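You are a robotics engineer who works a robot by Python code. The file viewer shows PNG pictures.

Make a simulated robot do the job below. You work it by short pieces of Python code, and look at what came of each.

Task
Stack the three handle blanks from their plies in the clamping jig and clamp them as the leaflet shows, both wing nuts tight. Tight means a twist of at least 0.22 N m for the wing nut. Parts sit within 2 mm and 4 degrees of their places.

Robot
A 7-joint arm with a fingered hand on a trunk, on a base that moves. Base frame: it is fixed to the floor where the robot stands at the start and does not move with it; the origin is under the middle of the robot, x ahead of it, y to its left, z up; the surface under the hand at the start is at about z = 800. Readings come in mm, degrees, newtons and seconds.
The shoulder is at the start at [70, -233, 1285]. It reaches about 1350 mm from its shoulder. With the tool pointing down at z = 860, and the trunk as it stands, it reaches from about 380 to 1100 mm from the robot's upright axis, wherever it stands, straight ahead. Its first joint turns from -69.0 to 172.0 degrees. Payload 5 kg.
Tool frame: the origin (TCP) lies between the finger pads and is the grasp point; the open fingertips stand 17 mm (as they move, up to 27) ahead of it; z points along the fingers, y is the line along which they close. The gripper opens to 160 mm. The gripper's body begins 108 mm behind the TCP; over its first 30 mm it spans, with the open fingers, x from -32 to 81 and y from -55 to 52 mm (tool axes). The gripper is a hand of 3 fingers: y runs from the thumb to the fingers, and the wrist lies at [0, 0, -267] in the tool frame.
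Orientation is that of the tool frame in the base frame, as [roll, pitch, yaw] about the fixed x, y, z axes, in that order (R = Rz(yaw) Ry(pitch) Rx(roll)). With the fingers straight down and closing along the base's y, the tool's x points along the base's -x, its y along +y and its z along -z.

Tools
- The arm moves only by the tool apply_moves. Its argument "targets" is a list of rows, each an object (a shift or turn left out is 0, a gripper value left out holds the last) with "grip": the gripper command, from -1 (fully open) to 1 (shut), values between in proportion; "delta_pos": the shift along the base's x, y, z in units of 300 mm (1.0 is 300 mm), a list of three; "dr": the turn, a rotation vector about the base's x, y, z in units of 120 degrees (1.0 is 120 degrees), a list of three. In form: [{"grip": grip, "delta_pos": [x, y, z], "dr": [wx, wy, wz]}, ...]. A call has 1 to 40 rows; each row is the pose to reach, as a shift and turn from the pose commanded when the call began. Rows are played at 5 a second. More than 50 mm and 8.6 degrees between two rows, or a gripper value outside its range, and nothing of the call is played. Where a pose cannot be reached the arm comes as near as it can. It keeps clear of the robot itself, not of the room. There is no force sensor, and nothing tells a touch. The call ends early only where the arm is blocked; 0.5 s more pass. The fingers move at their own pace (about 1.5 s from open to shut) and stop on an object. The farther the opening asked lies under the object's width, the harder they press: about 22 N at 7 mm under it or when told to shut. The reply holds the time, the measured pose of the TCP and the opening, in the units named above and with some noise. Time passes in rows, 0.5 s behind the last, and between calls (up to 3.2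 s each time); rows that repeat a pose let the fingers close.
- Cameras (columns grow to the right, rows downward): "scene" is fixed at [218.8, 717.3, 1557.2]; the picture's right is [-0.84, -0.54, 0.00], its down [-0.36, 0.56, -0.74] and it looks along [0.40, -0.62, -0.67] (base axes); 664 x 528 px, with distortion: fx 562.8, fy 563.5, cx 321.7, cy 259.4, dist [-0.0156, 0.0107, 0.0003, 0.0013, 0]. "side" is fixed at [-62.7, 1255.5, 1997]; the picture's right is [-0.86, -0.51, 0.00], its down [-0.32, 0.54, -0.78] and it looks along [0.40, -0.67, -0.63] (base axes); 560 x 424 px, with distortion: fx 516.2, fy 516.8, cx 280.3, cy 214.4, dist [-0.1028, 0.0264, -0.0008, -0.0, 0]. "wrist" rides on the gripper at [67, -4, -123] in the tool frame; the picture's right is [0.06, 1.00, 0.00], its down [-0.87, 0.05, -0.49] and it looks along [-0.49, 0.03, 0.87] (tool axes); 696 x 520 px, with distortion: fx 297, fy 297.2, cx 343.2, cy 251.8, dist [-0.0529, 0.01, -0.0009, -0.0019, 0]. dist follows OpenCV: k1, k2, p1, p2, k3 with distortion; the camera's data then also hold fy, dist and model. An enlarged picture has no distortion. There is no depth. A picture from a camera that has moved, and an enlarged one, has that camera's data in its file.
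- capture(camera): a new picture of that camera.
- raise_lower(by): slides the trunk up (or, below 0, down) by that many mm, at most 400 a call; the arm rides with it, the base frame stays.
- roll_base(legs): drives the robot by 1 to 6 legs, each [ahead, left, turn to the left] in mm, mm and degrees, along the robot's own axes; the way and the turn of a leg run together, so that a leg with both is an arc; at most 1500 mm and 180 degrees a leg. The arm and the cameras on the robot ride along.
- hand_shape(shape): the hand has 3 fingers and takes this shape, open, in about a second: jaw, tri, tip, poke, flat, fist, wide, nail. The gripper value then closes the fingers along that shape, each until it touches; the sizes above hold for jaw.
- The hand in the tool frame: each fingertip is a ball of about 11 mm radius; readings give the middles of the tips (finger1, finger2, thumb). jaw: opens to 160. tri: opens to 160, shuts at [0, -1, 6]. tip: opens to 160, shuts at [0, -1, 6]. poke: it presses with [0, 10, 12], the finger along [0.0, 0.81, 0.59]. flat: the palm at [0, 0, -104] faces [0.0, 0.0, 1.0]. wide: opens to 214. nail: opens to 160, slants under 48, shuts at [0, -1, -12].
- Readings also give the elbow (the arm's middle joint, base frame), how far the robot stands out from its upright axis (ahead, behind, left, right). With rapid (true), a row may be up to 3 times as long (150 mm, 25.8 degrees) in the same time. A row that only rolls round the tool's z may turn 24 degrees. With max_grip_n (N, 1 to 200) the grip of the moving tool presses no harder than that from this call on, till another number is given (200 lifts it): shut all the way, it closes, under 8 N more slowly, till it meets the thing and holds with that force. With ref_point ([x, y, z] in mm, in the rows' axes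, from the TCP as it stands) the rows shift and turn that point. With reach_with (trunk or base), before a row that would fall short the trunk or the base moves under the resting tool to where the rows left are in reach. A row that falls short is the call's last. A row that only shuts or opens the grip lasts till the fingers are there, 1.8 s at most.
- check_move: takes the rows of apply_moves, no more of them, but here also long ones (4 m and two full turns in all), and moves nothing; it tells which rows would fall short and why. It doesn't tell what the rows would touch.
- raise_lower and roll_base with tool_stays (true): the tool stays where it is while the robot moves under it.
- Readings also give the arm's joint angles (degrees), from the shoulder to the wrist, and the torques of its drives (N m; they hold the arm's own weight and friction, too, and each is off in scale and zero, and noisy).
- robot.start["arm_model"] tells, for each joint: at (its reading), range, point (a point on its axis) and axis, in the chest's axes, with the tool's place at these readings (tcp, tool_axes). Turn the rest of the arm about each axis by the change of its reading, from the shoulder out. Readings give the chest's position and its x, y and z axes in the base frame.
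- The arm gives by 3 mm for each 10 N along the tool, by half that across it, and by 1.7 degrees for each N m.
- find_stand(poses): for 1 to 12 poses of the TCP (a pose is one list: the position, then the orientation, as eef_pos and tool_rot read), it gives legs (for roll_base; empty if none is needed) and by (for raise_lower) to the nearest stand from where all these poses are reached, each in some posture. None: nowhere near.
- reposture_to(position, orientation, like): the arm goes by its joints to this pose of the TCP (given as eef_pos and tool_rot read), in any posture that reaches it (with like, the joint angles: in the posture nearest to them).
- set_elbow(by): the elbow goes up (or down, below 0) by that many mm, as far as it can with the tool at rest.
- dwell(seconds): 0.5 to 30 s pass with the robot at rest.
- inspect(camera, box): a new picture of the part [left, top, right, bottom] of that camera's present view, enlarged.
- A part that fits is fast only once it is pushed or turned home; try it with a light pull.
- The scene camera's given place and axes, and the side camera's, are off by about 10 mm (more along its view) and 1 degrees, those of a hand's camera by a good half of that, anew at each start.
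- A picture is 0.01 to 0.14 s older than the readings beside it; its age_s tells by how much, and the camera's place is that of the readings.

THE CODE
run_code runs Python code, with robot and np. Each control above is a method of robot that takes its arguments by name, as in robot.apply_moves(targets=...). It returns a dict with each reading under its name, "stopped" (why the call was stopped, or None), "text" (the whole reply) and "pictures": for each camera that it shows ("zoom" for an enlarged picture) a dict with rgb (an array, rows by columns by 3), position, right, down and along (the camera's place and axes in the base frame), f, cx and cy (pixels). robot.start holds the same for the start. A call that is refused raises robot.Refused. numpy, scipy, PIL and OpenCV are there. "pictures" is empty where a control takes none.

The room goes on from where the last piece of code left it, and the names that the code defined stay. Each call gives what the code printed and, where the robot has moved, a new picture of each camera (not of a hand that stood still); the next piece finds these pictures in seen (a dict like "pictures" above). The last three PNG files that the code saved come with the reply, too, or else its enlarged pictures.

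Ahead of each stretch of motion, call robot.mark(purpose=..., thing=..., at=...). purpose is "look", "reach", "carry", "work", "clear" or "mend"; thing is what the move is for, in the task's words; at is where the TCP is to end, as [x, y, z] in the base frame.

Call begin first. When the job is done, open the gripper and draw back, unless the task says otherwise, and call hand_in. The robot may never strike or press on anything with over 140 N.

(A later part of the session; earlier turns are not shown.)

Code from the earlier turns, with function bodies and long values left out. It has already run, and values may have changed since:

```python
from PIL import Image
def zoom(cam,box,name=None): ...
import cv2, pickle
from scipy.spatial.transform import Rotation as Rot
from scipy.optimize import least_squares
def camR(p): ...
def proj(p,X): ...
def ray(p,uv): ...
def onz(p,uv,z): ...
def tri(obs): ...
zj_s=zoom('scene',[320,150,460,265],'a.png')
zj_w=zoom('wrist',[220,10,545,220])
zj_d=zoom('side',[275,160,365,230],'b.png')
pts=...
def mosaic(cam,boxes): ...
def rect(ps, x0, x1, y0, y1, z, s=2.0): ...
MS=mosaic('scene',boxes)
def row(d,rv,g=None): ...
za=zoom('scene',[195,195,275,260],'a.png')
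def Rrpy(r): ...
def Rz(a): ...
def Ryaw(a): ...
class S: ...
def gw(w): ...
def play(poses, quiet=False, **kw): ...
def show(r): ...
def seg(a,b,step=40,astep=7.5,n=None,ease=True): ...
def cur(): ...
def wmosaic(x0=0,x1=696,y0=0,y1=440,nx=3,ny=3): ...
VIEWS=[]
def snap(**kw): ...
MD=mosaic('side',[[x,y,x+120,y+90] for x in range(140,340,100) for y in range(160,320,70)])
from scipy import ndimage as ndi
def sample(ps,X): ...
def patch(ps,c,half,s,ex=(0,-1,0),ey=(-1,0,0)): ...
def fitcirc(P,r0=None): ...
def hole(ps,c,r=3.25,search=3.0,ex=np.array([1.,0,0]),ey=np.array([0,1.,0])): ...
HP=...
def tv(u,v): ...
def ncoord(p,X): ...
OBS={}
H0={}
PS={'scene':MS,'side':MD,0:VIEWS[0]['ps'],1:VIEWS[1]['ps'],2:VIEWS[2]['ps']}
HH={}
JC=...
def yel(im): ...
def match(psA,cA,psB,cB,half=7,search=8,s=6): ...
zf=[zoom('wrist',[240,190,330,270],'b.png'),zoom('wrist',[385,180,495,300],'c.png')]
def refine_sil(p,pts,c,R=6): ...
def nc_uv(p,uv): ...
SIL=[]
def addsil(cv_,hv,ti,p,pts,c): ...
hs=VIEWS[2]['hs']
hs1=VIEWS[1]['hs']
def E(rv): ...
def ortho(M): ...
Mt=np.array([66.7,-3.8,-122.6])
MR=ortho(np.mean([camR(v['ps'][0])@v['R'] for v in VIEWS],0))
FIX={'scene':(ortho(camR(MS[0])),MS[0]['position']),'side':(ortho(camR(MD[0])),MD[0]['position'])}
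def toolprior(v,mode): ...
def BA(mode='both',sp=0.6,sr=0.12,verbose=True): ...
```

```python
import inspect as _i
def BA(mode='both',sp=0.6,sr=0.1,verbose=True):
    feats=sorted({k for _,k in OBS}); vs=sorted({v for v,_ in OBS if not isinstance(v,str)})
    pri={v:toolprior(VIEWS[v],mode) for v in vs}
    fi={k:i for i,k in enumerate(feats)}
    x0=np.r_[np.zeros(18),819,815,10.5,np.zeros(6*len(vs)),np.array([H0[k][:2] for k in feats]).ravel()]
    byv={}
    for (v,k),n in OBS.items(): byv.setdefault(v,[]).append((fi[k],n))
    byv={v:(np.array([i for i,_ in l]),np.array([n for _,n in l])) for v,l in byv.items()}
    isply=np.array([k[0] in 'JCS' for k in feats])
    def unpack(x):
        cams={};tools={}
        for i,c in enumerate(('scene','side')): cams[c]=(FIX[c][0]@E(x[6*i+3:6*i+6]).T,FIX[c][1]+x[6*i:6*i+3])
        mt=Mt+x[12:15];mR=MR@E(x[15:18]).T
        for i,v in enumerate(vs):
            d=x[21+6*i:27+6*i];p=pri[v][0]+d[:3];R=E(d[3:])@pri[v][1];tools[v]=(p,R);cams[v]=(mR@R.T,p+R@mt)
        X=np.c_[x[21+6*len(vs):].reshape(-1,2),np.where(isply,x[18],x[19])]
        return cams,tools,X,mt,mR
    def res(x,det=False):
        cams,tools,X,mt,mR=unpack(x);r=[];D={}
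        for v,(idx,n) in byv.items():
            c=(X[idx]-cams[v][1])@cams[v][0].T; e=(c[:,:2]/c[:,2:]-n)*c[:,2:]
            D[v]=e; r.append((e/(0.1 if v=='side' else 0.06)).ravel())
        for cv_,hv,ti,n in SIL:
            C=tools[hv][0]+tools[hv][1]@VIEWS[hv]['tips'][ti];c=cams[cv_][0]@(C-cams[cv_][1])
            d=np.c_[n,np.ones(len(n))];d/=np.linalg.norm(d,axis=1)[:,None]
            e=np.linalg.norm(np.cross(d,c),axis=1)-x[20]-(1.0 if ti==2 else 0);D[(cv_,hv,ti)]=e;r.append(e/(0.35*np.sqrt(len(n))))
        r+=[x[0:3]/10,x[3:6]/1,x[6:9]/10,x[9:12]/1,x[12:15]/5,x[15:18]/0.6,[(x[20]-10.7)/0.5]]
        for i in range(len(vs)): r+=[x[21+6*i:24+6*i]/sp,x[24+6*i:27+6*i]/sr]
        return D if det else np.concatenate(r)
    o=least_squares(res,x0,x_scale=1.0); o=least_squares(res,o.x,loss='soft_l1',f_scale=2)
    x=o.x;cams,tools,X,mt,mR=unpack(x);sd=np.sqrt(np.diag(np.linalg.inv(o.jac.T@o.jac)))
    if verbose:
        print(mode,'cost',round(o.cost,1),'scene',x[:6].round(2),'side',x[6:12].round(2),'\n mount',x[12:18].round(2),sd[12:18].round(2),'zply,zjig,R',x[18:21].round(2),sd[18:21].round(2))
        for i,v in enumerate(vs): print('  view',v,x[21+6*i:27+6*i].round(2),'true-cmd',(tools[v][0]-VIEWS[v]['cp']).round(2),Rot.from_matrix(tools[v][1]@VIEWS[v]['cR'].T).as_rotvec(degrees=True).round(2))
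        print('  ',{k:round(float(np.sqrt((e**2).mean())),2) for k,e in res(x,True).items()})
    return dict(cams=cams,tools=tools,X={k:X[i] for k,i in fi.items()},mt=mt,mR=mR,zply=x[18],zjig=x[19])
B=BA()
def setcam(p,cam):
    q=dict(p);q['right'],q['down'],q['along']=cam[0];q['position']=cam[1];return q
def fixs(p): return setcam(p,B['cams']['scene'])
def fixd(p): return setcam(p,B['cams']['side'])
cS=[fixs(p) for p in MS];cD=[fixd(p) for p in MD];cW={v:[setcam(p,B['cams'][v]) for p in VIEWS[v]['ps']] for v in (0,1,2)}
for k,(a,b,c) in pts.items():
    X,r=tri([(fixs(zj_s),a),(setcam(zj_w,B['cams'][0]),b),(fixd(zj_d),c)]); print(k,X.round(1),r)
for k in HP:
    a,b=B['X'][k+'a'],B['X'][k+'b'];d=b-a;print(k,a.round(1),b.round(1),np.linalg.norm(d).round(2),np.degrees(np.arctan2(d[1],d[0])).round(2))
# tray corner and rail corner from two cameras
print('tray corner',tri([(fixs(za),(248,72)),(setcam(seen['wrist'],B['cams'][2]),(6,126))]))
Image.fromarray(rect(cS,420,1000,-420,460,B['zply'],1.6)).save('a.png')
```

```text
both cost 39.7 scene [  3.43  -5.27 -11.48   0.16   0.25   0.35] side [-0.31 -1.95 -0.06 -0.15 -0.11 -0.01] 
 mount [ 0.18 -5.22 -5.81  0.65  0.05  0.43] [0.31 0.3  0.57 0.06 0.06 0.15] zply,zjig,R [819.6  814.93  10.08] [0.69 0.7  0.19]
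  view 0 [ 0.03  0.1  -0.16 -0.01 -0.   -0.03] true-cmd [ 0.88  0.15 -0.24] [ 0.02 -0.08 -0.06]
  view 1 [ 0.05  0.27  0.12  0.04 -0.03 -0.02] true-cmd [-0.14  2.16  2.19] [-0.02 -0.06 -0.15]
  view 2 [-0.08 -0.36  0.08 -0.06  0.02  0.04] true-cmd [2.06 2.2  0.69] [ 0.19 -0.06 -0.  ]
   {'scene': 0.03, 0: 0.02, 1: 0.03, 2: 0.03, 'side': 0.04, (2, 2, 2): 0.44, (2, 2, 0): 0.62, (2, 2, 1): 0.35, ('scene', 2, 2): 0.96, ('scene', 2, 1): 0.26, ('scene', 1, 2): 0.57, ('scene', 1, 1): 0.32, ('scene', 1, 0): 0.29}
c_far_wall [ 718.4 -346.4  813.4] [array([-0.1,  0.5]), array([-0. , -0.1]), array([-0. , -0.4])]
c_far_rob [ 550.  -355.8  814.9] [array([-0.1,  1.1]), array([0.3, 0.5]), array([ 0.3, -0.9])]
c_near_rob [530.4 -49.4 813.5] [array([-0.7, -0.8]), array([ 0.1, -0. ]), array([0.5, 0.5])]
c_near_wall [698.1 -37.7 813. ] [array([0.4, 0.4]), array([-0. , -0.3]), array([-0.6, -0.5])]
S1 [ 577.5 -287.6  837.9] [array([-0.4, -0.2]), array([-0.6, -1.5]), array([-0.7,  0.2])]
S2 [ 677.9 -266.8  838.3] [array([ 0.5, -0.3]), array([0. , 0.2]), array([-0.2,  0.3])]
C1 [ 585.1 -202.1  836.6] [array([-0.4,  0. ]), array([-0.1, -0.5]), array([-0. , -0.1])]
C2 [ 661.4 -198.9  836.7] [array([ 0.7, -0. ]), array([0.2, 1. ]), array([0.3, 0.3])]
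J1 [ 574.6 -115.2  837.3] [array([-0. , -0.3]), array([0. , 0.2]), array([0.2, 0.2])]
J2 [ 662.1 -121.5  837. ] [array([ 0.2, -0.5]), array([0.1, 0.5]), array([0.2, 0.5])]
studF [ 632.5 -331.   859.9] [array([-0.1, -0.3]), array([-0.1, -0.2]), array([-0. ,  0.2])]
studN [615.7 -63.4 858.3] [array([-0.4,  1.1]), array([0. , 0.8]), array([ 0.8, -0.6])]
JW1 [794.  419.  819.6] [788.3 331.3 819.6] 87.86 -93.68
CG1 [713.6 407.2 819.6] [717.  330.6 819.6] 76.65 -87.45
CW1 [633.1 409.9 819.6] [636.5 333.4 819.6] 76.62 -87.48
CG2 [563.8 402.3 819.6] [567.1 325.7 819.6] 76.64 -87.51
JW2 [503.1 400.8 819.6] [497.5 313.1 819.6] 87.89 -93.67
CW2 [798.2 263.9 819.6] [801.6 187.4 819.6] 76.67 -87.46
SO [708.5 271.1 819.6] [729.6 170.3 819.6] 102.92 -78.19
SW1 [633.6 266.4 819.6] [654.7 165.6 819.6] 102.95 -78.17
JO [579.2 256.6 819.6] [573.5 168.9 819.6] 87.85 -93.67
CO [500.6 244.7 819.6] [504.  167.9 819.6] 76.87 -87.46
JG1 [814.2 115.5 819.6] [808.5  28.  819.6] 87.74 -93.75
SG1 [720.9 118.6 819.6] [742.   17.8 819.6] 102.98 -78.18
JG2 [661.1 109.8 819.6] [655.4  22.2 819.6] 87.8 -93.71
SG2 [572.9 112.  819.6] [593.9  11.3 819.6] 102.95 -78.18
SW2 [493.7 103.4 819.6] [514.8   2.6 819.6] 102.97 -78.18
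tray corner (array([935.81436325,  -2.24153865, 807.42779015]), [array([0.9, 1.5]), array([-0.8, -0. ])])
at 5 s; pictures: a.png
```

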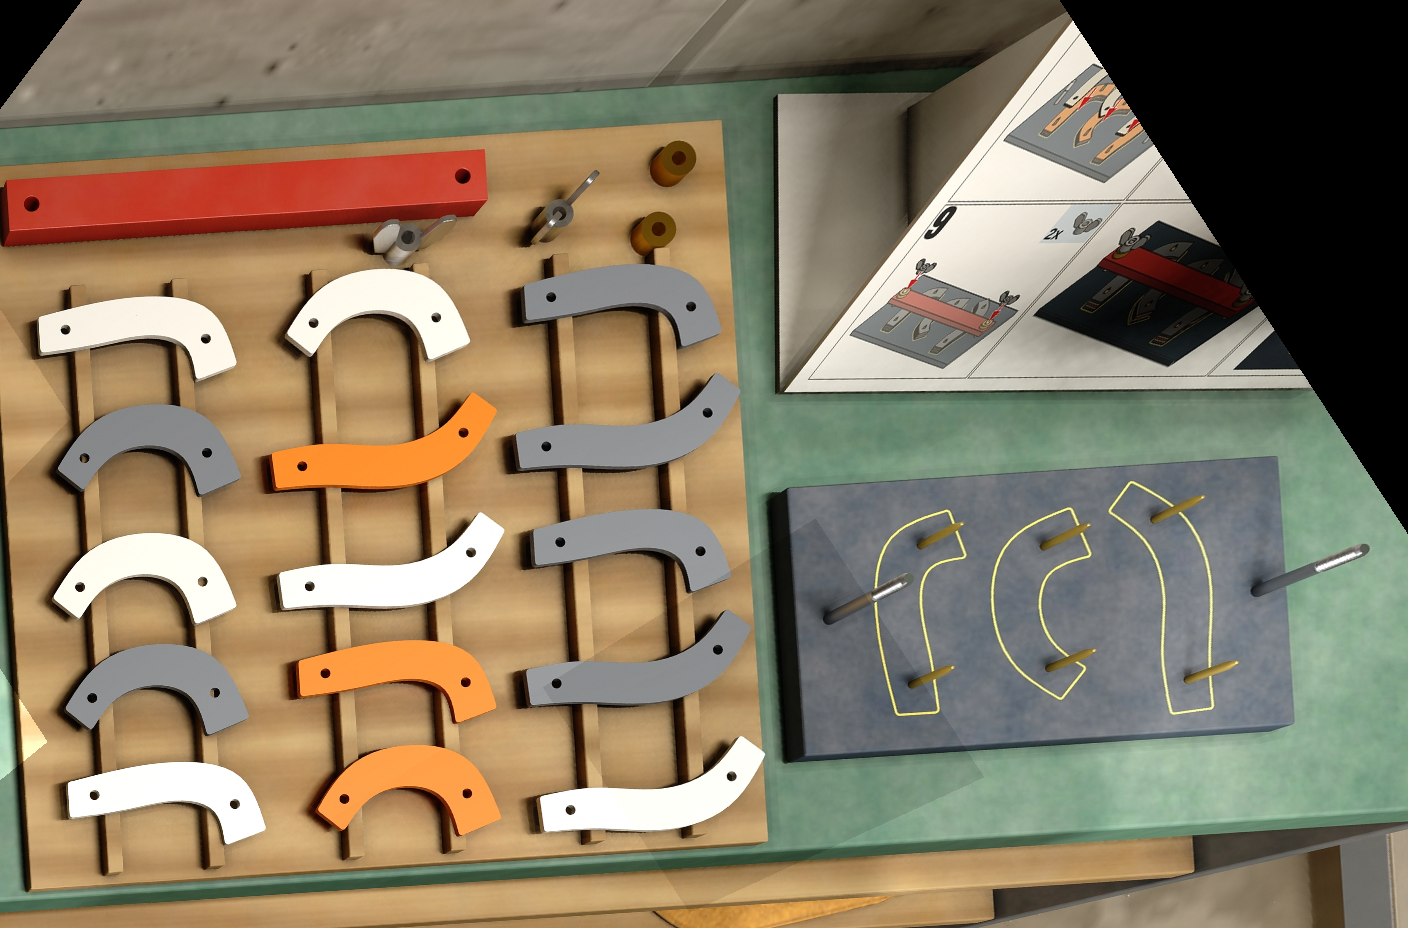

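```python
def vplane(ps,xy,z0,z1,half=7,s=10):
    C=ps[0]['position'];u=np.array(xy)-C[:2];u/=np.linalg.norm(u);n=np.array([-u[1],u[0]])
    a=(np.arange(int(2*half*s))+0.5)/s-half; z=z1-(np.arange(int((z1-z0)*s))+0.5)/s
    X=np.zeros((len(z),len(a),3));X[...,:2]=np.array(xy)+a[None,:,None]*n;X[...,2]=z[:,None]
    im,ok=sample(ps,X);return im,ok,a,z,n
PIN={'Sa':(577.5,-287.6),'Sb':(677.9,-266.8),'Ca':(585.1,-202.1),'Cb':(661.4,-198.9),'Ja':(574.6,-115.2),'Jb':(662.1,-121.5)}
tiles=[]
for k,xy in PIN.items():
    A=[];b=[];ws=[];row_=[]
    for nm,ps in (('s',cS),('d',cD),(0,cW[0]),(1,cW[1])):
        im,ok,a,z,n=vplane(ps,xy,808,842); row_.append(im)
        if not ok.all(): continue
        m=(z>818)&(z<826); br=(im[m,:,0]-im[m,:,2])/(im[m].sum(2)+30); pr=np.median(br,0)
        bg=np.median(np.r_[pr[:20],pr[-20:]]);top=np.median(pr[55:85]);idx=np.where(pr>bg+0.4*(top-bg))[0]
        l,r_=a[idx[0]]-0.05,a[idx[-1]]+0.05;A.append(n);b.append((l+r_)/2);ws.append((nm,round(r_-l,1),round((l+r_)/2,2)))
    d=np.linalg.lstsq(np.array(A),np.array(b),rcond=None)[0];PIN[k]=np.array(xy)+d
    print(k,PIN[k].round(2),ws,(np.array(A)@d-b).round(2));tiles.append(row_[0])
for s_ in 'JCS':
    d=PIN[s_+'b']-PIN[s_+'a'];print(s_,np.linalg.norm(d).round(2),np.degrees(np.arctan2(d[1],d[0])).round(2))
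Image.fromarray(np.hstack(tiles).astype(np.uint8)).save('a.png')
STUD={'F':(632.5,-331.0),'N':(615.7,-63.4)}
tiles=[vplane(ps,xy,808,866,half=9)[0] for xy in STUD.values() for ps in (cS,cW[0])]+[vplane(cW[2],STUD['N'],808,866,half=9)[0]]
Image.fromarray(np.hstack(tiles).astype(np.uint8)).save('b.png')
TPL={}
def frame2(a,b):
    a=np.array(a[:2]);b=np.array(b[:2]);e=(b-a)/np.linalg.norm(b-a);return (a+b)/2,e,np.array([-e[1],e[0]])
tl=[]
for s_ in 'JCS':
    o,e,n=frame2(B['X'][s_+'Oa'],B['X'][s_+'Ob'])
    im=patch(cS,[*o,B['zply']],85,5,(*e,0),(*n,0))
    ref=im[int((85+{'J':8,'C':20,'S':-10}[s_])*5),425]
    m=(np.linalg.norm(im-ref,axis=2)<32).astype(np.uint8);nl,lab=cv2.connectedComponents(m)
    m=(lab==lab[int((85+{'J':8,'C':20,'S':-10}[s_])*5),425]).astype(np.uint8)
    c=max(cv2.findContours(m,cv2.RETR_EXTERNAL,cv2.CHAIN_APPROX_NONE)[0],key=len)[:,0,:]
    TPL[s_]=ndi.gaussian_filter1d((c+0.5)/5-85,4,axis=0,mode='wrap')
    M_=cv2.moments(m);print(s_,'cog',M_['m10']/M_['m00']/5-85,M_['m01']/M_['m00']/5-85,'area',M_['m00']/25)
    for x in range(-40,41,10):
        col=np.where(m[:,int((x+85)*5)])[0]; print('   ',x,round(col[0]/5-85,1),round((col[-1]+1)/5-85,1))
    im=im.astype(np.uint8).copy();cv2.polylines(im,[c],True,(0,0,255),1);tl.append(im[200:700][::-1])
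Image.fromarray(np.vstack(tl)).save('c.png')
```

```text
Sa [ 577.55 -289.19] [('s', np.float64(4.9), np.float64(-0.45)), ('d', np.float64(5.0), np.float64(-0.6)), (0, np.float64(5.2), np.float64(0.4))] [-0.04  0.03  0.  ]
Sb [ 678.31 -267.79] [('s', np.float64(5.0), np.float64(-0.1)), ('d', np.float64(4.9), np.float64(-0.15)), (0, np.float64(5.0), np.float64(-0.8)), (1, np.float64(5.4), np.float64(0.1))] [ 0.06  0.09 -0.   -0.15]
Ca [ 584.96 -202.28] [('s', np.float64(4.9), np.float64(-0.25)), ('d', np.float64(4.7), np.float64(-0.15)), (0, np.float64(5.3), np.float64(0.15))] [ 0.06 -0.05  0.01]
Cb [ 661.38 -198.36] [('s', np.float64(5.1), np.float64(0.15)), ('d', np.float64(4.8), np.float64(0.1)), (0, np.float64(5.1), np.float64(0.45)), (1, np.float64(5.4), np.float64(0.5))] [ 0.07  0.12  0.03 -0.19]
Ja [ 574.38 -115.26] [('s', np.float64(4.9), np.float64(-0.25)), ('d', np.float64(4.9), np.float64(-0.25)), (0, np.float64(5.0), np.float64(0.2)), (1, np.float64(4.9), np.float64(0.15))] [0.02 0.02 0.03 0.02]
Jb [ 662.04 -121.  ] [('s', np.float64(5.0), np.float64(0.2)), ('d', np.float64(4.9), np.float64(0.15)), (0, np.float64(5.2), np.float64(0.3)), (1, np.float64(5.0), np.float64(0.5))] [-0.02  0.03  0.02 -0.02]
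J 87.85 -3.75
C 76.52 2.93
S 103.01 11.99
J cog 4.055967623068568 3.903383839014708 area 3202.28
    -40 -11.6 13.6
    -30 -9.2 16.6
    -20 -6.6 19.2
    -10 -3.8 21.4
    0 -1.2 23.2
    10 0.2 24.2
    20 -0.2 24.2
    30 -4.4 23.6
    40 -24.8 20.6
C cog 5.546775916454081 7.206100059065264 area 3182.92
    -40 -19.0 15.0
    -30 -7.2 23.0
    -20 1.2 27.8
    -10 5.2 30.4
    0 6.4 31.6
    10 5.4 31.6
    20 0.8 30.2
    30 -16.0 27.0
    40 -23.6 20.6
S cog 1.99797236697205 -4.386442332799746 area 3523.32
    -40 -14.0 11.2
    -30 -16.4 9.6
    -20 -18.8 7.4
    -10 -21.4 4.6
    0 -23.4 2.4
    10 -24.4 1.0
    20 -24.4 1.2
    30 -23.2 3.0
    40 -20.4 6.6
at 5 s; pictures: a.png, b.png, c.png
```

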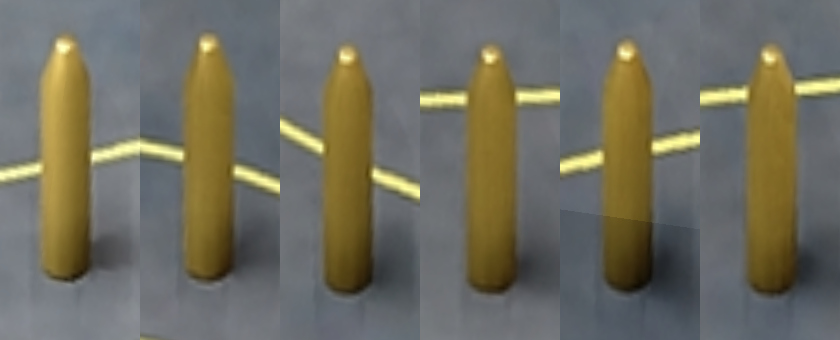

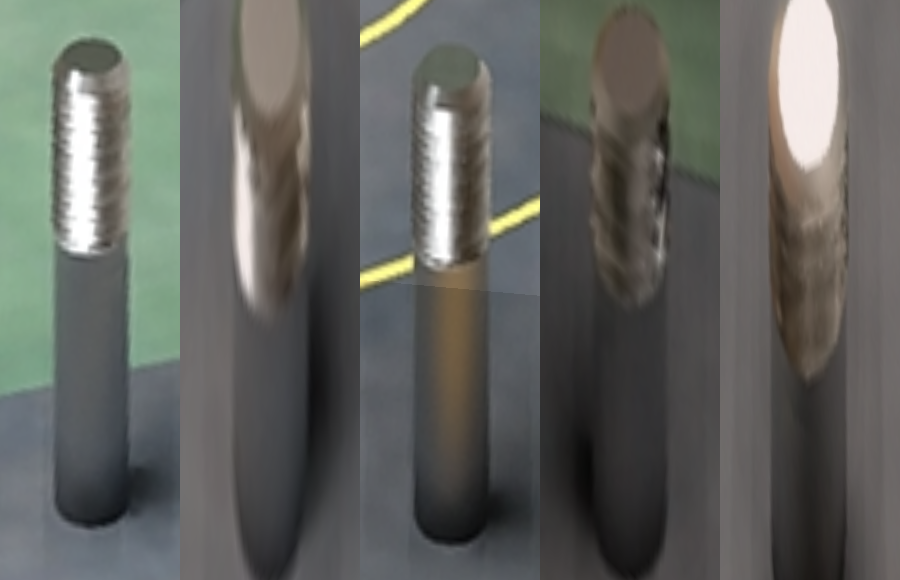

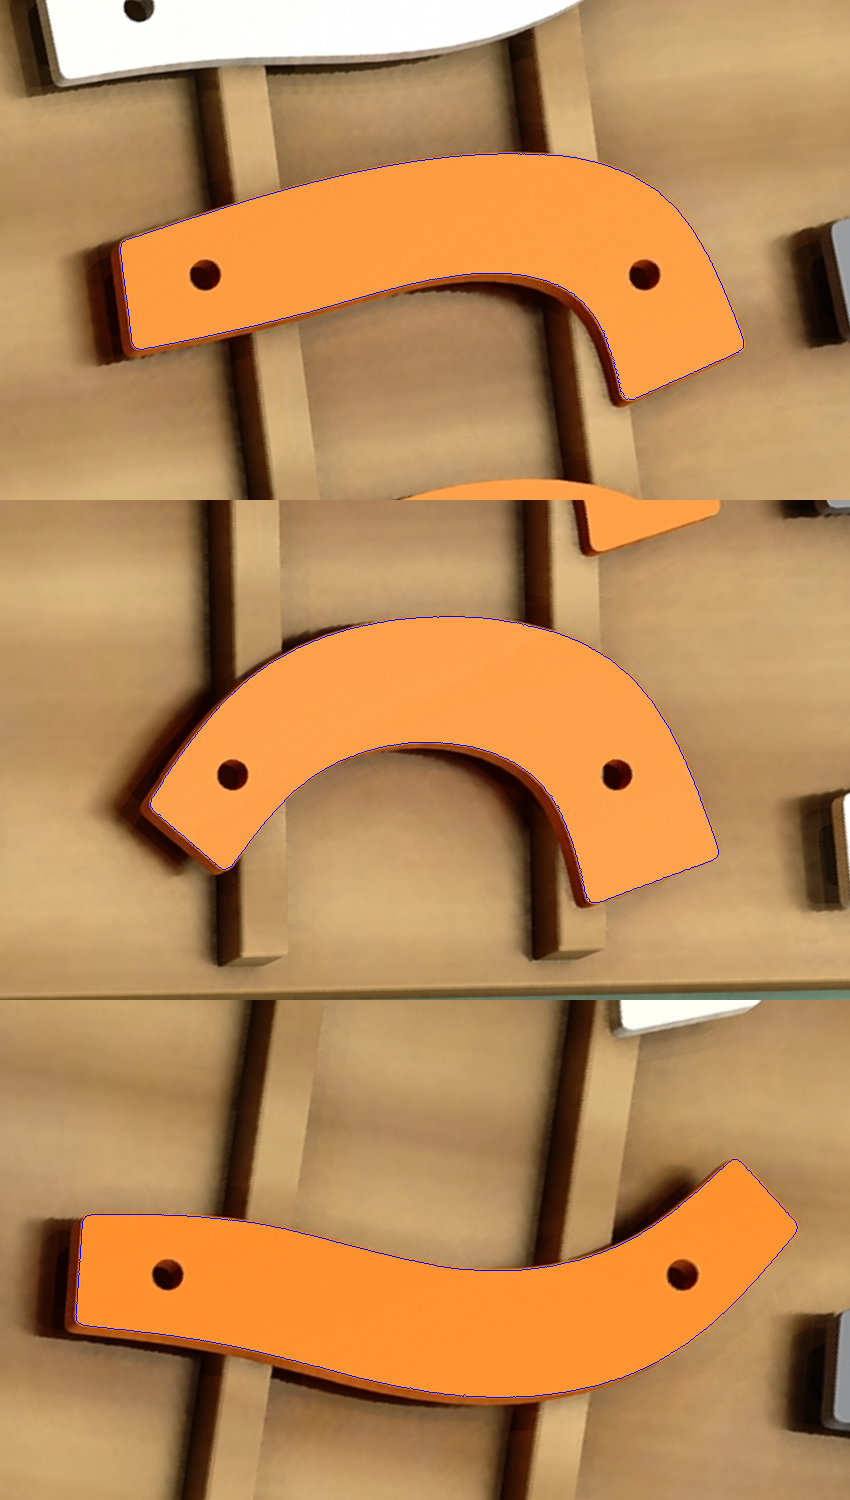

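```python
tp,tR=B['tools'][2]
def onplane_tool(p,uv,x,tp,tR):
    d=tR.T@ray(p,uv)[0];o=tR.T@(p['position']-tp);return o+d*(x-o[0])/d[0]
h2=fixs(VIEWS[2]['hs'])
for nm,uv,x in(('f2 dip',(447,399),-27),('f2 pip',(477,301),-28),('th dip',(186,248),-13),('th pip',(126,131),-15)): print(nm,onplane_tool(h2,uv,x,tp,tR).round(1))
w2=setcam(seen['wrist'],B['cams'][2])
for nm,uv,x in(('f1 dip',(493,212),27),('f1 pip',(581,259),28),('f2 dip',(476,282),-3),('th dip',(248,232),13),('th pip',(146,273),15)): print(nm,onplane_tool(w2,uv,x,tp,tR).round(1))
# side views of the hand projected on tool planes
def toolview(p,x,tp,tR,half=90,s=4):
    return patch([p],tp+tR@[x,0,-40],half,s,tR[:,1],tR[:,2])
Image.fromarray(np.hstack([toolview(h2,-15,tp,tR),toolview(h2,0,tp,tR)]).astype(np.uint8)).save('a.png')
# rails
for nm in ('JG2','SG2','CO','CG2','SO'):
    o,e,n=frame2(B['X'][nm+'a'],B['X'][nm+'b'])
    for yy in ((-14,32) if nm[0]=='J' else (-32,12) if nm[0]=='S' else (-20,38)):
        xs=np.arange(-55,55,0.1);X=np.c_[o+xs[:,None]*e+yy*n,np.full(len(xs),B['zply']-3)]
        I=np.mean([sample(cS,X+np.r_[n*dd,0])[0].sum(1) for dd in(-.3,0,.3)],0);g=np.gradient(ndi.gaussian_filter1d(I,3))
        l=np.where(xs<0,g,0).argmax();r_=np.where(xs>5,g,0).argmax()
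        print(nm,yy,'left edges of rail tops',xs[l].round(1),xs[r_].round(1))
Image.fromarray(rect(cW[2],600,720,0,130,B['zply']-3,7)).save('b.png')
```

```text
f2 dip [-27.   55.5 -13.9]
f2 pip [-28.   64.7 -54.2]
th dip [-13.  -46.9 -18.5]
th pip [-15.  -66.3 -55.2]
f1 dip [ 27.   51.5 -19.2]
f1 pip [ 28.   61.6 -56.3]
f2 dip [ -3.   50.9 -24.6]
th dip [ 13.  -45.7 -20.7]
th pip [ 15.  -66.3 -55.8]
JG2 -14 left edges of rail tops -32.5 39.7
JG2 32 left edges of rail tops -38.6 26.1
SG2 -32 left edges of rail tops -38.2 25.9
SG2 12 left edges of rail tops -31.9 50.1
CO -20 left edges of rail tops -34.9 33.5
CO 38 left edges of rail tops -36.2 27.7
CG2 -20 left edges of rail tops -33.5 33.0
CG2 38 left edges of rail tops -34.8 29.2
SO -32 left edges of rail tops -40.1 24.4
SO 12 left edges of rail tops -20.9 48.5
at 5 s; pictures: a.png, b.png
```

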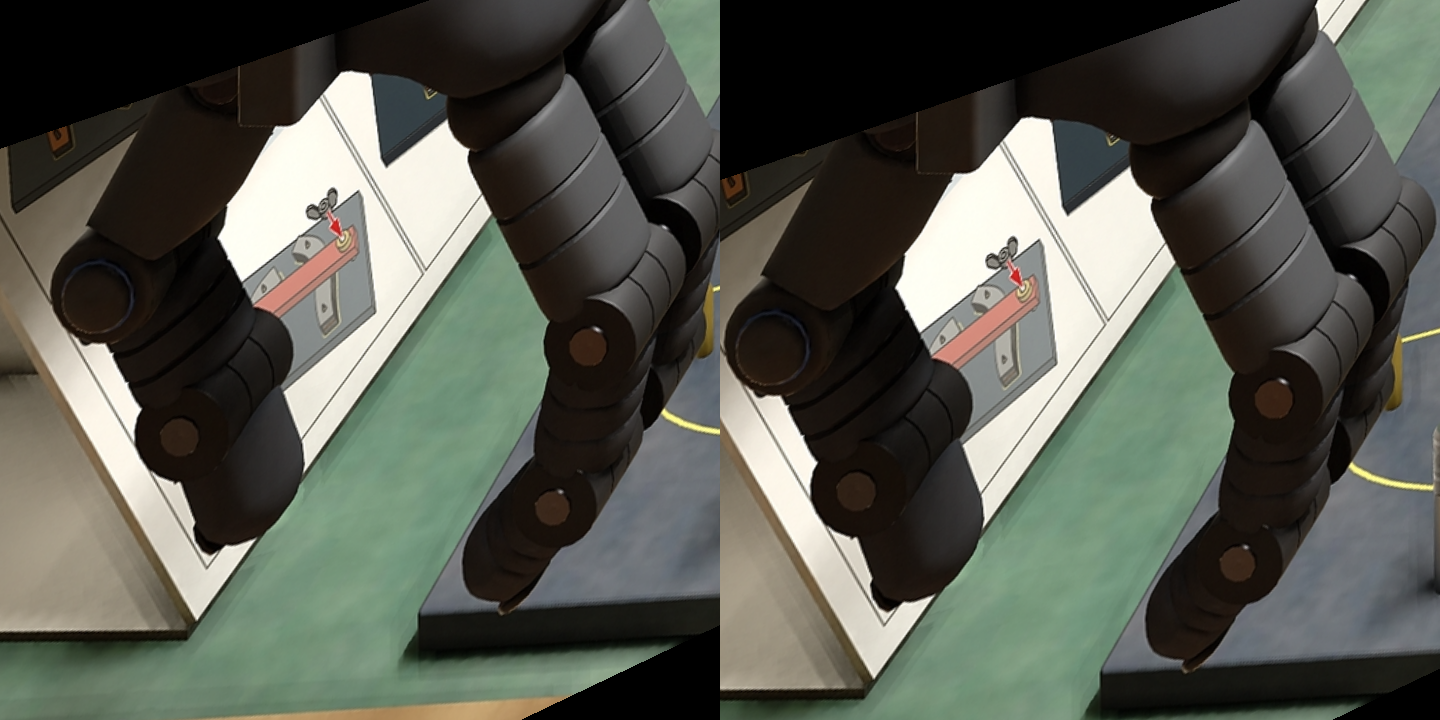

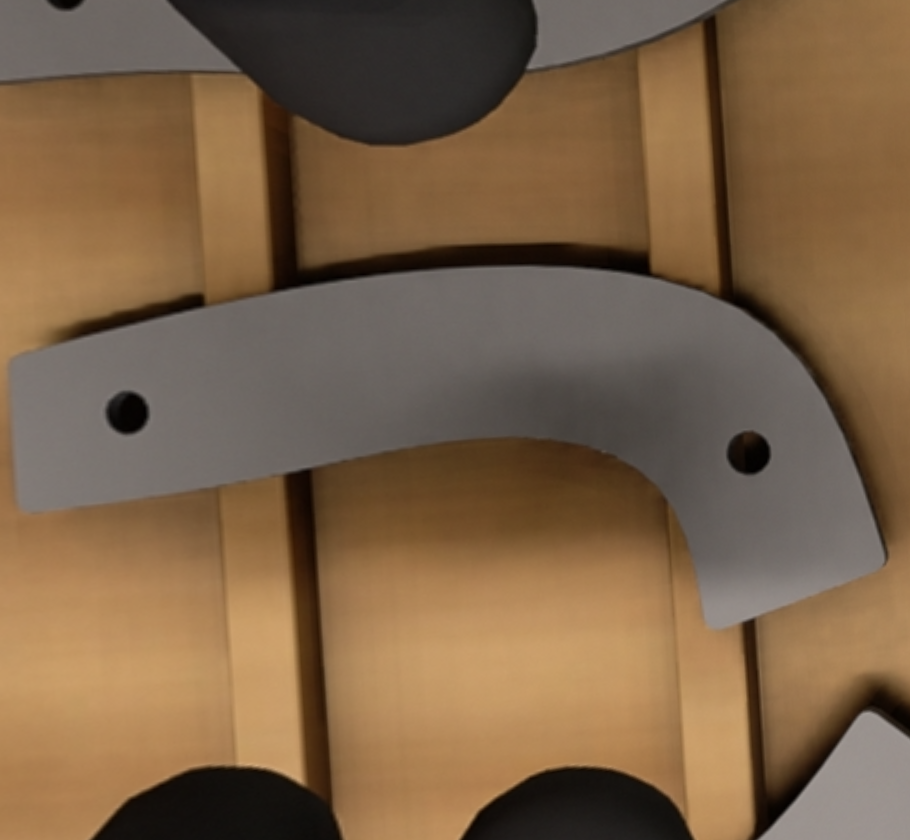

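```python
robot.mark(purpose='reach',thing='grey ply',at=[665,55,826])
r=robot.hand_shape(shape='tip'); S.last=r; S.g=-1.0; show(r)
r=play(seg(cur(),((662,35,890),Ryaw(90),gw(42)),n=5))
v=snap()
uv=proj(fixs(robot.start['pictures']['scene']),S.p)[0]
v['hs']=zoom('scene',[int(uv[0]-60),int(uv[1]-75),int(uv[0]+60),int(uv[1]+20)],'a.png')
```

```text
t 5.4 pos [660.7, 27.0, 915.6] err [0.7 2.  0.6] [ 0.3 -0.1 -0.2] w 160.0 tips [[15.3, 88.7, 6.3], [-15.3, 88.6, 7.8], [1.2, -88.9, 6.0]] stopped None
   q [111.3, 15.5, -118.3, 111.9, -61.8, 10.6, 4.2] tq [51.66, 0.82, 20.33, -4.42, -0.19, 0.15, 0.47]
t 6.9 pos [662.6, 36.7, 892.5] err [0.6 1.7 2.5] [ 0.3 -0.1 -0.2] w 98.4 tips [[14.6, 54.2, 5.3], [-15.0, 54.0, 5.2], [0.1, -64.5, 5.3]] stopped None
   q [109.2, 14.3, -118.8, 110.7, -61.3, 9.0, 4.1] tq [52.26, 2.67, 20.88, -2.48, 0.1, 0.06, 0.45]
at 8 s; pictures: scene, wrist, side, a.png
```

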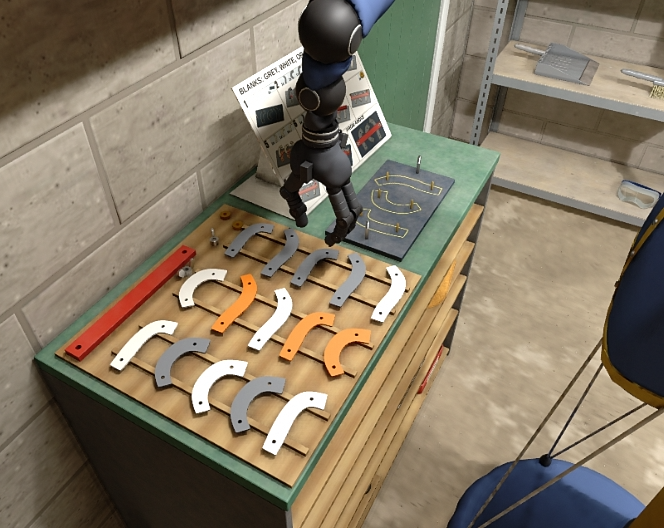

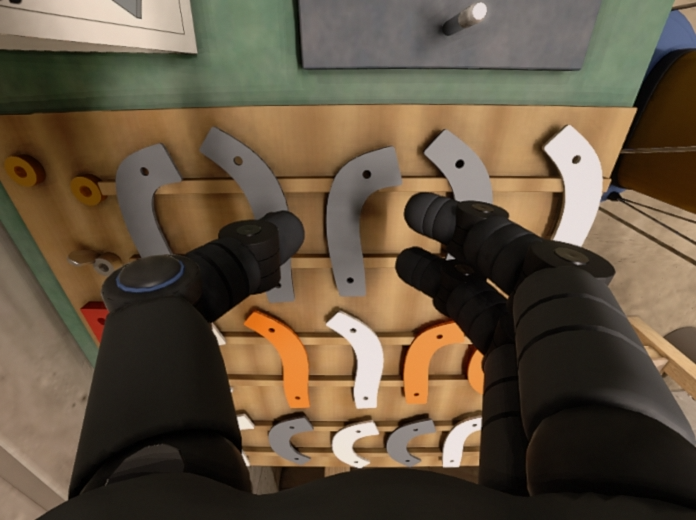

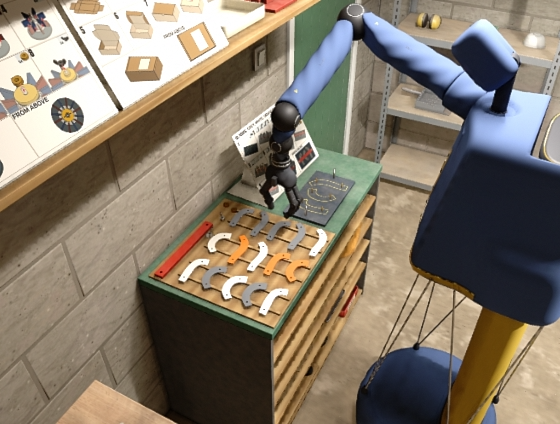

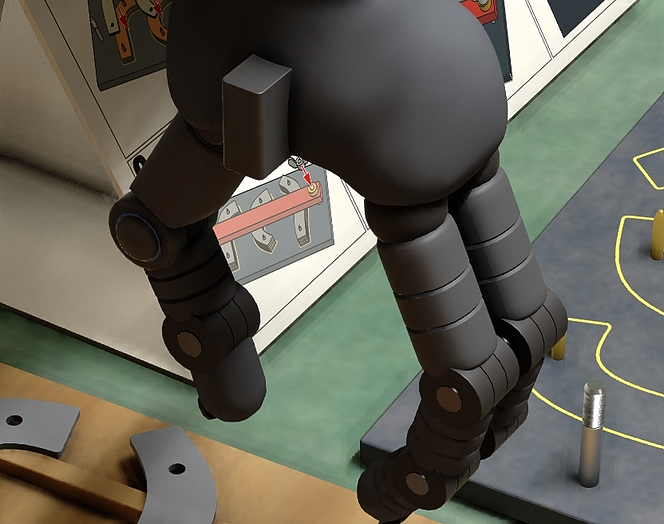

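```python
XW=dict(B['X'])   # world places of the marks
def wcam(tp,tR): return (B['mR']@tR.T,tp+tR@B['mt'])
def tool_of(cam): tR=cam[0].T@B['mR']; return cam[1]-tR@B['mt'],tR
def pnp(obs,cam0,verbose=True,prior=None):
    X=np.array([o[0] for o in obs]);n=np.array([o[1] for o in obs])
    def f(x):
        R=cam0[0]@E(x[3:]).T;c=(X-cam0[1]-x[:3])@R.T
        return np.r_[((c[:,:2]/c[:,2:]-n)*c[:,2:]).ravel()/0.06,x[:3]/(2.0 if prior is None else prior[0]),x[3:]/(0.25 if prior is None else prior[1])]
    o=least_squares(f,np.zeros(6),loss='soft_l1',f_scale=1.5);x=o.x
    e=np.linalg.norm(f(x)[:-6].reshape(-1,2),axis=1)*0.06
    return (cam0[0]@E(x[3:]).T,cam0[1]+x[:3]),e
GONE=set()
def loc_tray(v,verbose=True):
    tp,tR=toolprior(v,'both');cam=wcam(tp,tR)
    for it in range(2):
        ps=[setcam(p,cam) for p in v['ps']];obs=[];nm=[]
        for k,X in XW.items():
            if k[0] not in 'JCS' or k[:-1] in GONE or np.linalg.norm(X-cam[1])>380: continue
            h=hole(ps,X,r=3.05,search=2.5 if it==0 else 0)
            if h and 2.85<h[1]<3.3 and h[2]<0.09 and h[3]<14: obs.append((X,ncoord(ps[0],h[0])));nm.append(k)
        if len(obs)<2: print('too few marks',nm); return tp,tR
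        cam,e=pnp(obs,cam)
    v['cam']=cam;v['tp'],v['tR']=tool_of(cam);v['obs']=dict(zip(nm,obs))
    if verbose: print('marks',len(nm),dict(zip(nm,e.round(2).tolist())),'\n true-read',(v['tp']-tp).round(2),'true-cmd',(v['tp']-v['cp']).round(2),Rot.from_matrix(v['tR']@v['cR'].T).as_rotvec(degrees=True).round(2))
    return v['tp'],v['tR']
loc_tray(VIEWS[3]); cW[3]=[setcam(p,VIEWS[3]['cam']) for p in VIEWS[3]['ps']]
ims=[rect(ps,790,930,10,260,z,3.2) for ps,z in ((cS,818.5),(cD,818.5),(cW[1],818.5),(cW[3],818.5))]
for im in ims:
    for y in range(20,260,20): cv2.line(im,(int((260-y)*3.2),0),(int((260-y)*3.2),8),(255,0,0),1);cv2.putText(im,str(y),(int((260-y)*3.2)-12,20),0,0.35,(255,255,255),1)
    for x in range(800,930,20): cv2.line(im,(0,int((930-x)*3.2)),(8,int((930-x)*3.2)),(255,0,0),1);cv2.putText(im,str(x),(10,int((930-x)*3.2)+4),0,0.35,(255,255,255),1)
Image.fromarray(np.vstack([np.hstack(ims[:2]),np.hstack(ims[2:])])).save('a.png')
zn1=zoom('scene',[198,222,232,256],'b.png');zn2=zoom('scene',[170,254,204,288],'c.png')
```

```text
marks 12 {'JG1b': 0.66, 'JG2a': 0.01, 'JOa': 0.09, 'JOb': 0.04, 'SG1a': 0.05, 'SG1b': 0.1, 'SG2b': 0.03, 'SOa': 0.02, 'SOb': 0.06, 'SW1a': 0.0, 'SW1b': 0.05, 'SW2b': 0.06} 
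 true-read [ 0.24 -0.08 -0.57] true-cmd [0.99 1.98 1.62] [ 0.22 -0.12 -0.08]
at 8 s; pictures: a.png, b.png, c.png
```

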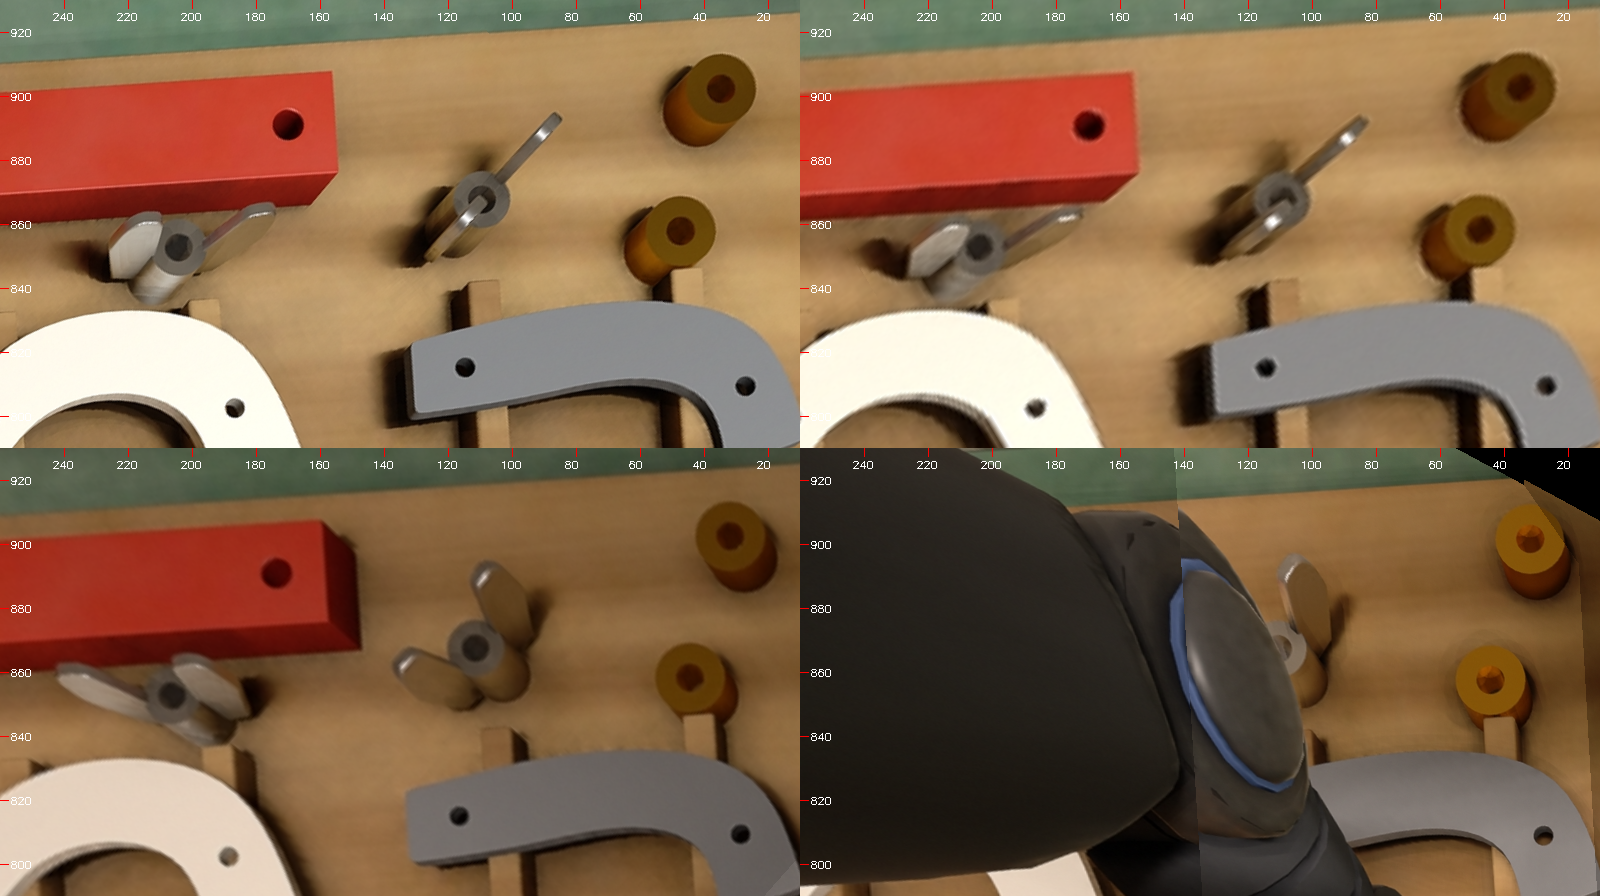

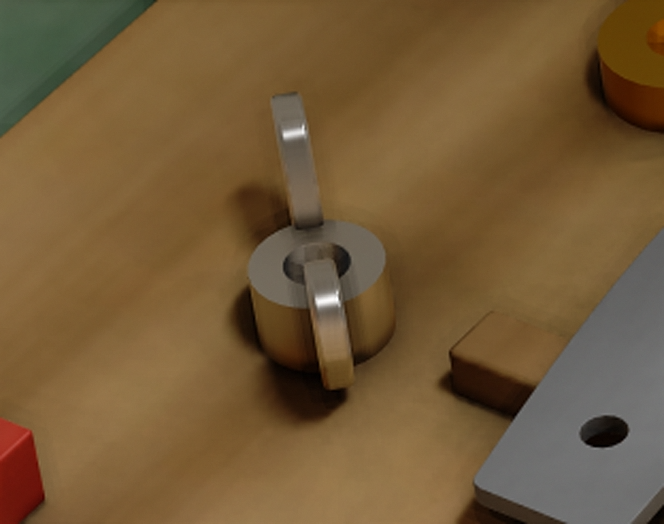

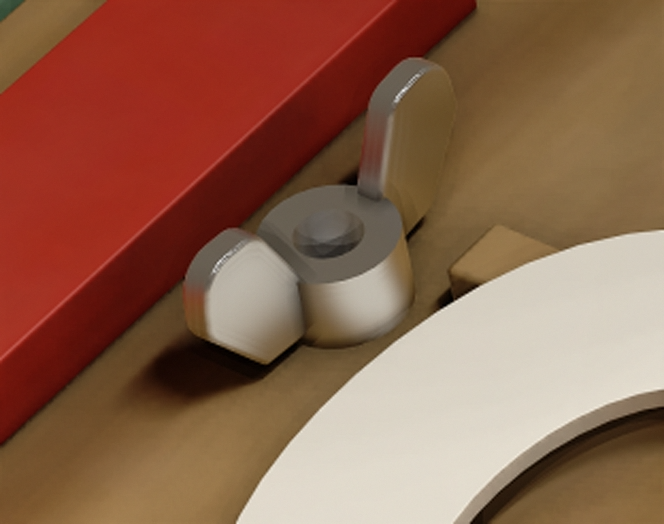

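```python
TA=np.radians(3.7);ta=np.array([np.cos(TA),np.sin(TA)]);tb=np.array([-np.sin(TA),np.cos(TA)])
bs=np.arange(-40,400,0.1);prof=[]
for a in np.arange(500,830,4.):
    I=sample(cS,np.c_[a*ta+bs[:,None]*tb,np.full(len(bs),B['zply']-3)])[0].sum(1);prof.append(np.gradient(ndi.gaussian_filter1d(I,3)))
g=-np.median(prof,0)
from scipy.signal import find_peaks
pk=find_peaks(g,height=g.max()*0.3,distance=150)[0];print('rail +b edges',bs[pk].round(2))
ed=np.sort(bs[pk]);GAP=[(ed[i]+ed[i+1]-10)/2 for i in (0,2,4)];print('gap centres',GAP,'gap',[ed[i+1]-10-ed[i] for i in (0,2,4)])
from scipy.spatial import cKDTree
KD={s_:cKDTree(TPL[s_]) for s_ in 'JCS'}
def touch(s_,p0,d,r):
    # move a ball from p0 along d till it touches the outline
    p=np.array(p0,float)
    for i in range(200):
        dd,j=KD[s_].query(p)
        if dd-r<0.01: break
        p=p+d*(dd-r)
    return p,(TPL[s_][j]-p)/dd
def natural(s_,xm,h=2.5):
    # fingers on the -n side, midpoint at x=xm
    rf=np.sqrt(121-h*h);rt=np.sqrt(144-(h+0.5)**2);psi=0;ym={'J':-12,'C':-9,'S':-33}[s_]
    for it in range(30):
        e=np.array([np.cos(psi),np.sin(psi)]);n=np.array([-e[1],e[0]]);m=np.array([xm,ym])-6*n
        a,na=touch(s_,m-15*e,n,rf);b,nb=touch(s_,m+15*e,n,rf)
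        psi+=0.5*np.arctan2((b-a)@n,30);ym=((a+b)/2)[1]
    t,nt=touch(s_,(a+b)/2+70*n,-n,rt)
    ang=lambda u,v:np.degrees(np.arctan2(u[0]*v[1]-u[1]*v[0],u@v))
    return dict(a=a,b=b,t=t,psi=np.degrees(psi),c=((a+b)/2+t)/2,w=np.linalg.norm((a+b)/2-t)-23,dev=[round(ang(n,na)),round(ang(n,nb)),round(ang(-n,nt))])
def plyframe(k): return frame2(XW[k+'a'],XW[k+'b'])
def railclear(k,G):
    o,e,n=plyframe(k);W=lambda p:o+p[0]*e+p[1]*n
    gc=min(GAP,key=lambda g:abs(g-o@tb))
    return [round(27-abs(W(G[q])@tb-gc),1) for q in 'abt']
for s_,xs,ks in (('J',(2,3,4,5,6,7),('JG1','JG2','JO','JW1','JW2')),('C',(-3,-2,-1,0,1,2),('CG1','CG2','CO','CW1','CW2')),('S',(-10,-9,-8,-7,-6,-5),('SG1','SG2','SO','SW1','SW2'))):
    for xm in xs:
        G=natural(s_,xm);print(s_,xm,'a',G['a'].round(1),'b',G['b'].round(1),'t',G['t'].round(1),'psi',round(G['psi'],1),'w',round(G['w'],1),G['dev'],[[float(q) for q in railclear(k,G)[:2]] for k in ks])
```

```text
rail +b edges [ -6.7  57.3 145.2 209.  360.7]
Traceback (most recent call last):
  File "code20", line 8, in <module>
    ed=np.sort(bs[pk]);GAP=[(ed[i]+ed[i+1]-10)/2 for i in (0,2,4)];print('gap centres',GAP,'gap',[ed[i+1]-10-ed[i] for i in (0,2,4)])
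                                   ~~^^^^^
IndexError: index 5 is out of bounds for axis 0 with size 5
at 8 s; pictures: none, as the robot has not moved
```

```python
GAP=[20.0,171.8,323.5]
from scipy.spatial import cKDTree
KD={s_:cKDTree(TPL[s_]) for s_ in 'JCS'}
def touch(s_,p0,d,r):
    p=np.array(p0,float)
    for i in range(200):
        dd,j=KD[s_].query(p)
        if dd-r<0.01: break
        p=p+d*(dd-r)
    return p,(TPL[s_][j]-p)/dd
def natural(s_,xm,h=2.5):
    rf=np.sqrt(121-h*h);rt=np.sqrt(144-(h+0.5)**2);psi=0;ym={'J':-12,'C':-9,'S':-33}[s_]
    for it in range(30):
        e=np.array([np.cos(psi),np.sin(psi)]);n=np.array([-e[1],e[0]]);m=np.array([xm,ym])
        a,na=touch(s_,m-15*e-5*n,n,rf);b,nb=touch(s_,m+15*e-5*n,n,rf)
        psi+=0.5*np.arctan2((b-a)@n,30);ym=((a+b)/2)[1]
    t,nt=touch(s_,(a+b)/2+70*n,-n,rt)
    ang=lambda u,v:np.degrees(np.arctan2(u[0]*v[1]-u[1]*v[0],u@v))
    return dict(a=a,b=b,t=t,psi=np.degrees(psi),c=((a+b)/2+t)/2,w=np.linalg.norm((a+b)/2-t)-23,dev=[round(ang(n,na)),round(ang(n,nb)),round(ang(-n,nt))])
def plyframe(k): return frame2(XW[k+'a'],XW[k+'b'])
def railclear(k,G):
    o,e,n=plyframe(k);W=lambda p:o+p[0]*e+p[1]*n
    gc=min(GAP,key=lambda g:abs(g-o@tb))
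    return [round(27-abs(W(G[q])@tb-gc),1) for q in 'abt']
for s_,xs,ks in (('J',(2,3,4,5,6,7),('JG1','JG2','JO','JW1','JW2')),('C',(-2,-1,0,1,2,3,4),('CG1','CG2','CO','CW1','CW2')),('S',(-10,-9,-8,-7,-6,-5),('SG1','SG2','SO','SW1','SW2'))):
    for xm in xs:
        G=natural(s_,xm);print(s_,xm,'a',G['a'].round(1),'b',G['b'].round(1),'t',G['t'].round(1),'psi',round(G['psi'],1),'w',round(G['w'],1),G['dev'],[[float(q) for q in railclear(k,G)[:2]] for k in ks])
```

```text
J 2 a [-12.8 -15.6] b [ 16.8 -10.5] t [-6.  33.8] psi 9.7 w 24.6 [6, -16, 0] [[13.1, 11.0], [8.9, 15.1], [9.0, 15.0], [12.5, 11.5], [11.9, 12.2]]
J 3 a [-11.8 -15.3] b [ 17.8 -10.6] t [-4.5 34.1] psi 9.0 w 24.7 [7, -18, 1] [[14.1, 9.9], [9.9, 14.1], [10.0, 14.0], [13.5, 10.5], [12.9, 11.2]]
J 4 a [-10.9 -15.1] b [ 18.9 -10.9] t [-2.7 34.4] psi 8.0 w 24.8 [7, -21, 0] [[15.1, 8.9], [10.9, 13.1], [11.0, 13.0], [14.5, 9.5], [13.8, 10.2]]
J 5 a [ -9.9 -14.8] b [ 19.9 -11.1] t [-0.9 34.6] psi 7.0 w 24.9 [9, -21, 0] [[16.1, 8.0], [11.9, 12.1], [12.0, 12.0], [15.5, 8.5], [14.8, 9.2]]
J 6 a [ -8.9 -14.5] b [ 20.9 -11.4] t [ 1.  34.8] psi 6.0 w 25.0 [10, -22, 1] [[17.0, 7.0], [12.9, 11.1], [13.0, 11.0], [16.5, 7.6], [15.8, 8.2]]
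J 7 a [ -8.  -14.2] b [ 22.  -11.8] t [ 3.1 35.1] psi 4.7 w 25.3 [11, -27, 2] [[18.0, 6.0], [13.9, 10.1], [14.0, 10.1], [17.5, 6.6], [16.8, 7.2]]
C -2 a [-16.9  -9.6] b [12.9 -7.2] t [-6.2 42.7] psi 4.8 w 28.2 [34, -38, 1] [[11.4, 12.7], [6.6, 17.5], [8.2, 15.9], [3.5, 20.6], [8.1, 16.0]]
C -1 a [-16.   -8.9] b [14.  -7.9] t [-2.8 43. ] psi 2.0 w 28.4 [30, -38, 3] [[12.4, 11.6], [7.5, 16.5], [9.2, 14.8], [4.4, 19.6], [9.1, 14.9]]
C 0 a [-15.   -8.3] b [15.  -8.8] t [ 0.7 43.2] psi -0.8 w 28.7 [32, -45, 5] [[13.4, 10.7], [8.5, 15.5], [10.2, 13.9], [5.4, 18.6], [10.1, 13.9]]
C 1 a [-14.   -7.8] b [16.  -9.9] t [ 4.7 43.3] psi -4.1 w 29.3 [33, -46, 4] [[14.4, 9.7], [9.6, 14.5], [11.2, 12.9], [6.5, 17.7], [11.1, 13.0]]
C 2 a [-12.9  -7.2] b [ 16.9 -11.1] t [ 9.  43.2] psi -7.6 w 29.8 [36, -50, 2] [[15.5, 8.8], [10.7, 13.7], [12.3, 12.0], [7.6, 16.8], [12.2, 12.1]]
C 3 a [-11.7  -6.7] b [ 17.7 -12.8] t [13.9 42.8] psi -11.7 w 30.7 [34, -56, 6] [[16.7, 8.0], [11.9, 12.9], [13.5, 11.2], [8.8, 16.0], [13.4, 11.3]]
C 4 a [-10.4  -6.2] b [ 18.4 -14.5] t [19.2 42. ] psi -16.2 w 31.5 [37, -53, 8] [[18.0, 7.4], [13.2, 12.2], [14.8, 10.6], [10.1, 15.3], [14.7, 10.7]]
S -10 a [-24.7 -28.6] b [  4.7 -34.6] t [-0.5 14.3] psi -11.6 w 23.9 [-1, 4, 1] [[5.8, 18.3], [2.7, 21.3], [4.6, 19.5], [4.4, 19.6], [6.2, 17.8]]
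S -9 a [-23.7 -28.8] b [  5.7 -34.8] t [ 0.3 14.2] psi -11.4 w 23.9 [-2, 5, 0] [[6.8, 17.3], [3.7, 20.3], [5.6, 18.5], [5.5, 18.6], [7.2, 16.8]]
S -8 a [-22.7 -29.1] b [  6.7 -34.9] t [ 1. 14.] psi -11.1 w 23.9 [-5, 7, -1] [[7.8, 16.2], [4.7, 19.3], [6.6, 17.5], [6.5, 17.6], [8.2, 15.8]]
S -7 a [-21.7 -29.4] b [  7.7 -34.9] t [ 1.7 13.9] psi -10.7 w 23.8 [-5, 6, -1] [[8.8, 15.2], [5.7, 18.3], [7.6, 16.4], [7.5, 16.6], [9.3, 14.8]]
S -6 a [-20.8 -29.6] b [  8.8 -35. ] t [ 2.4 13.7] psi -10.3 w 23.8 [-5, 7, -1] [[9.8, 14.2], [6.8, 17.3], [8.6, 15.4], [8.5, 15.5], [10.3, 13.8]]
S -5 a [-19.8 -29.9] b [  9.8 -35. ] t [ 3.  13.6] psi -9.8 w 23.7 [-6, 9, -1] [[10.8, 13.2], [7.8, 16.3], [9.6, 14.4], [9.5, 14.5], [11.3, 12.7]]
at 8 s; pictures: none, as the robot has not moved
```

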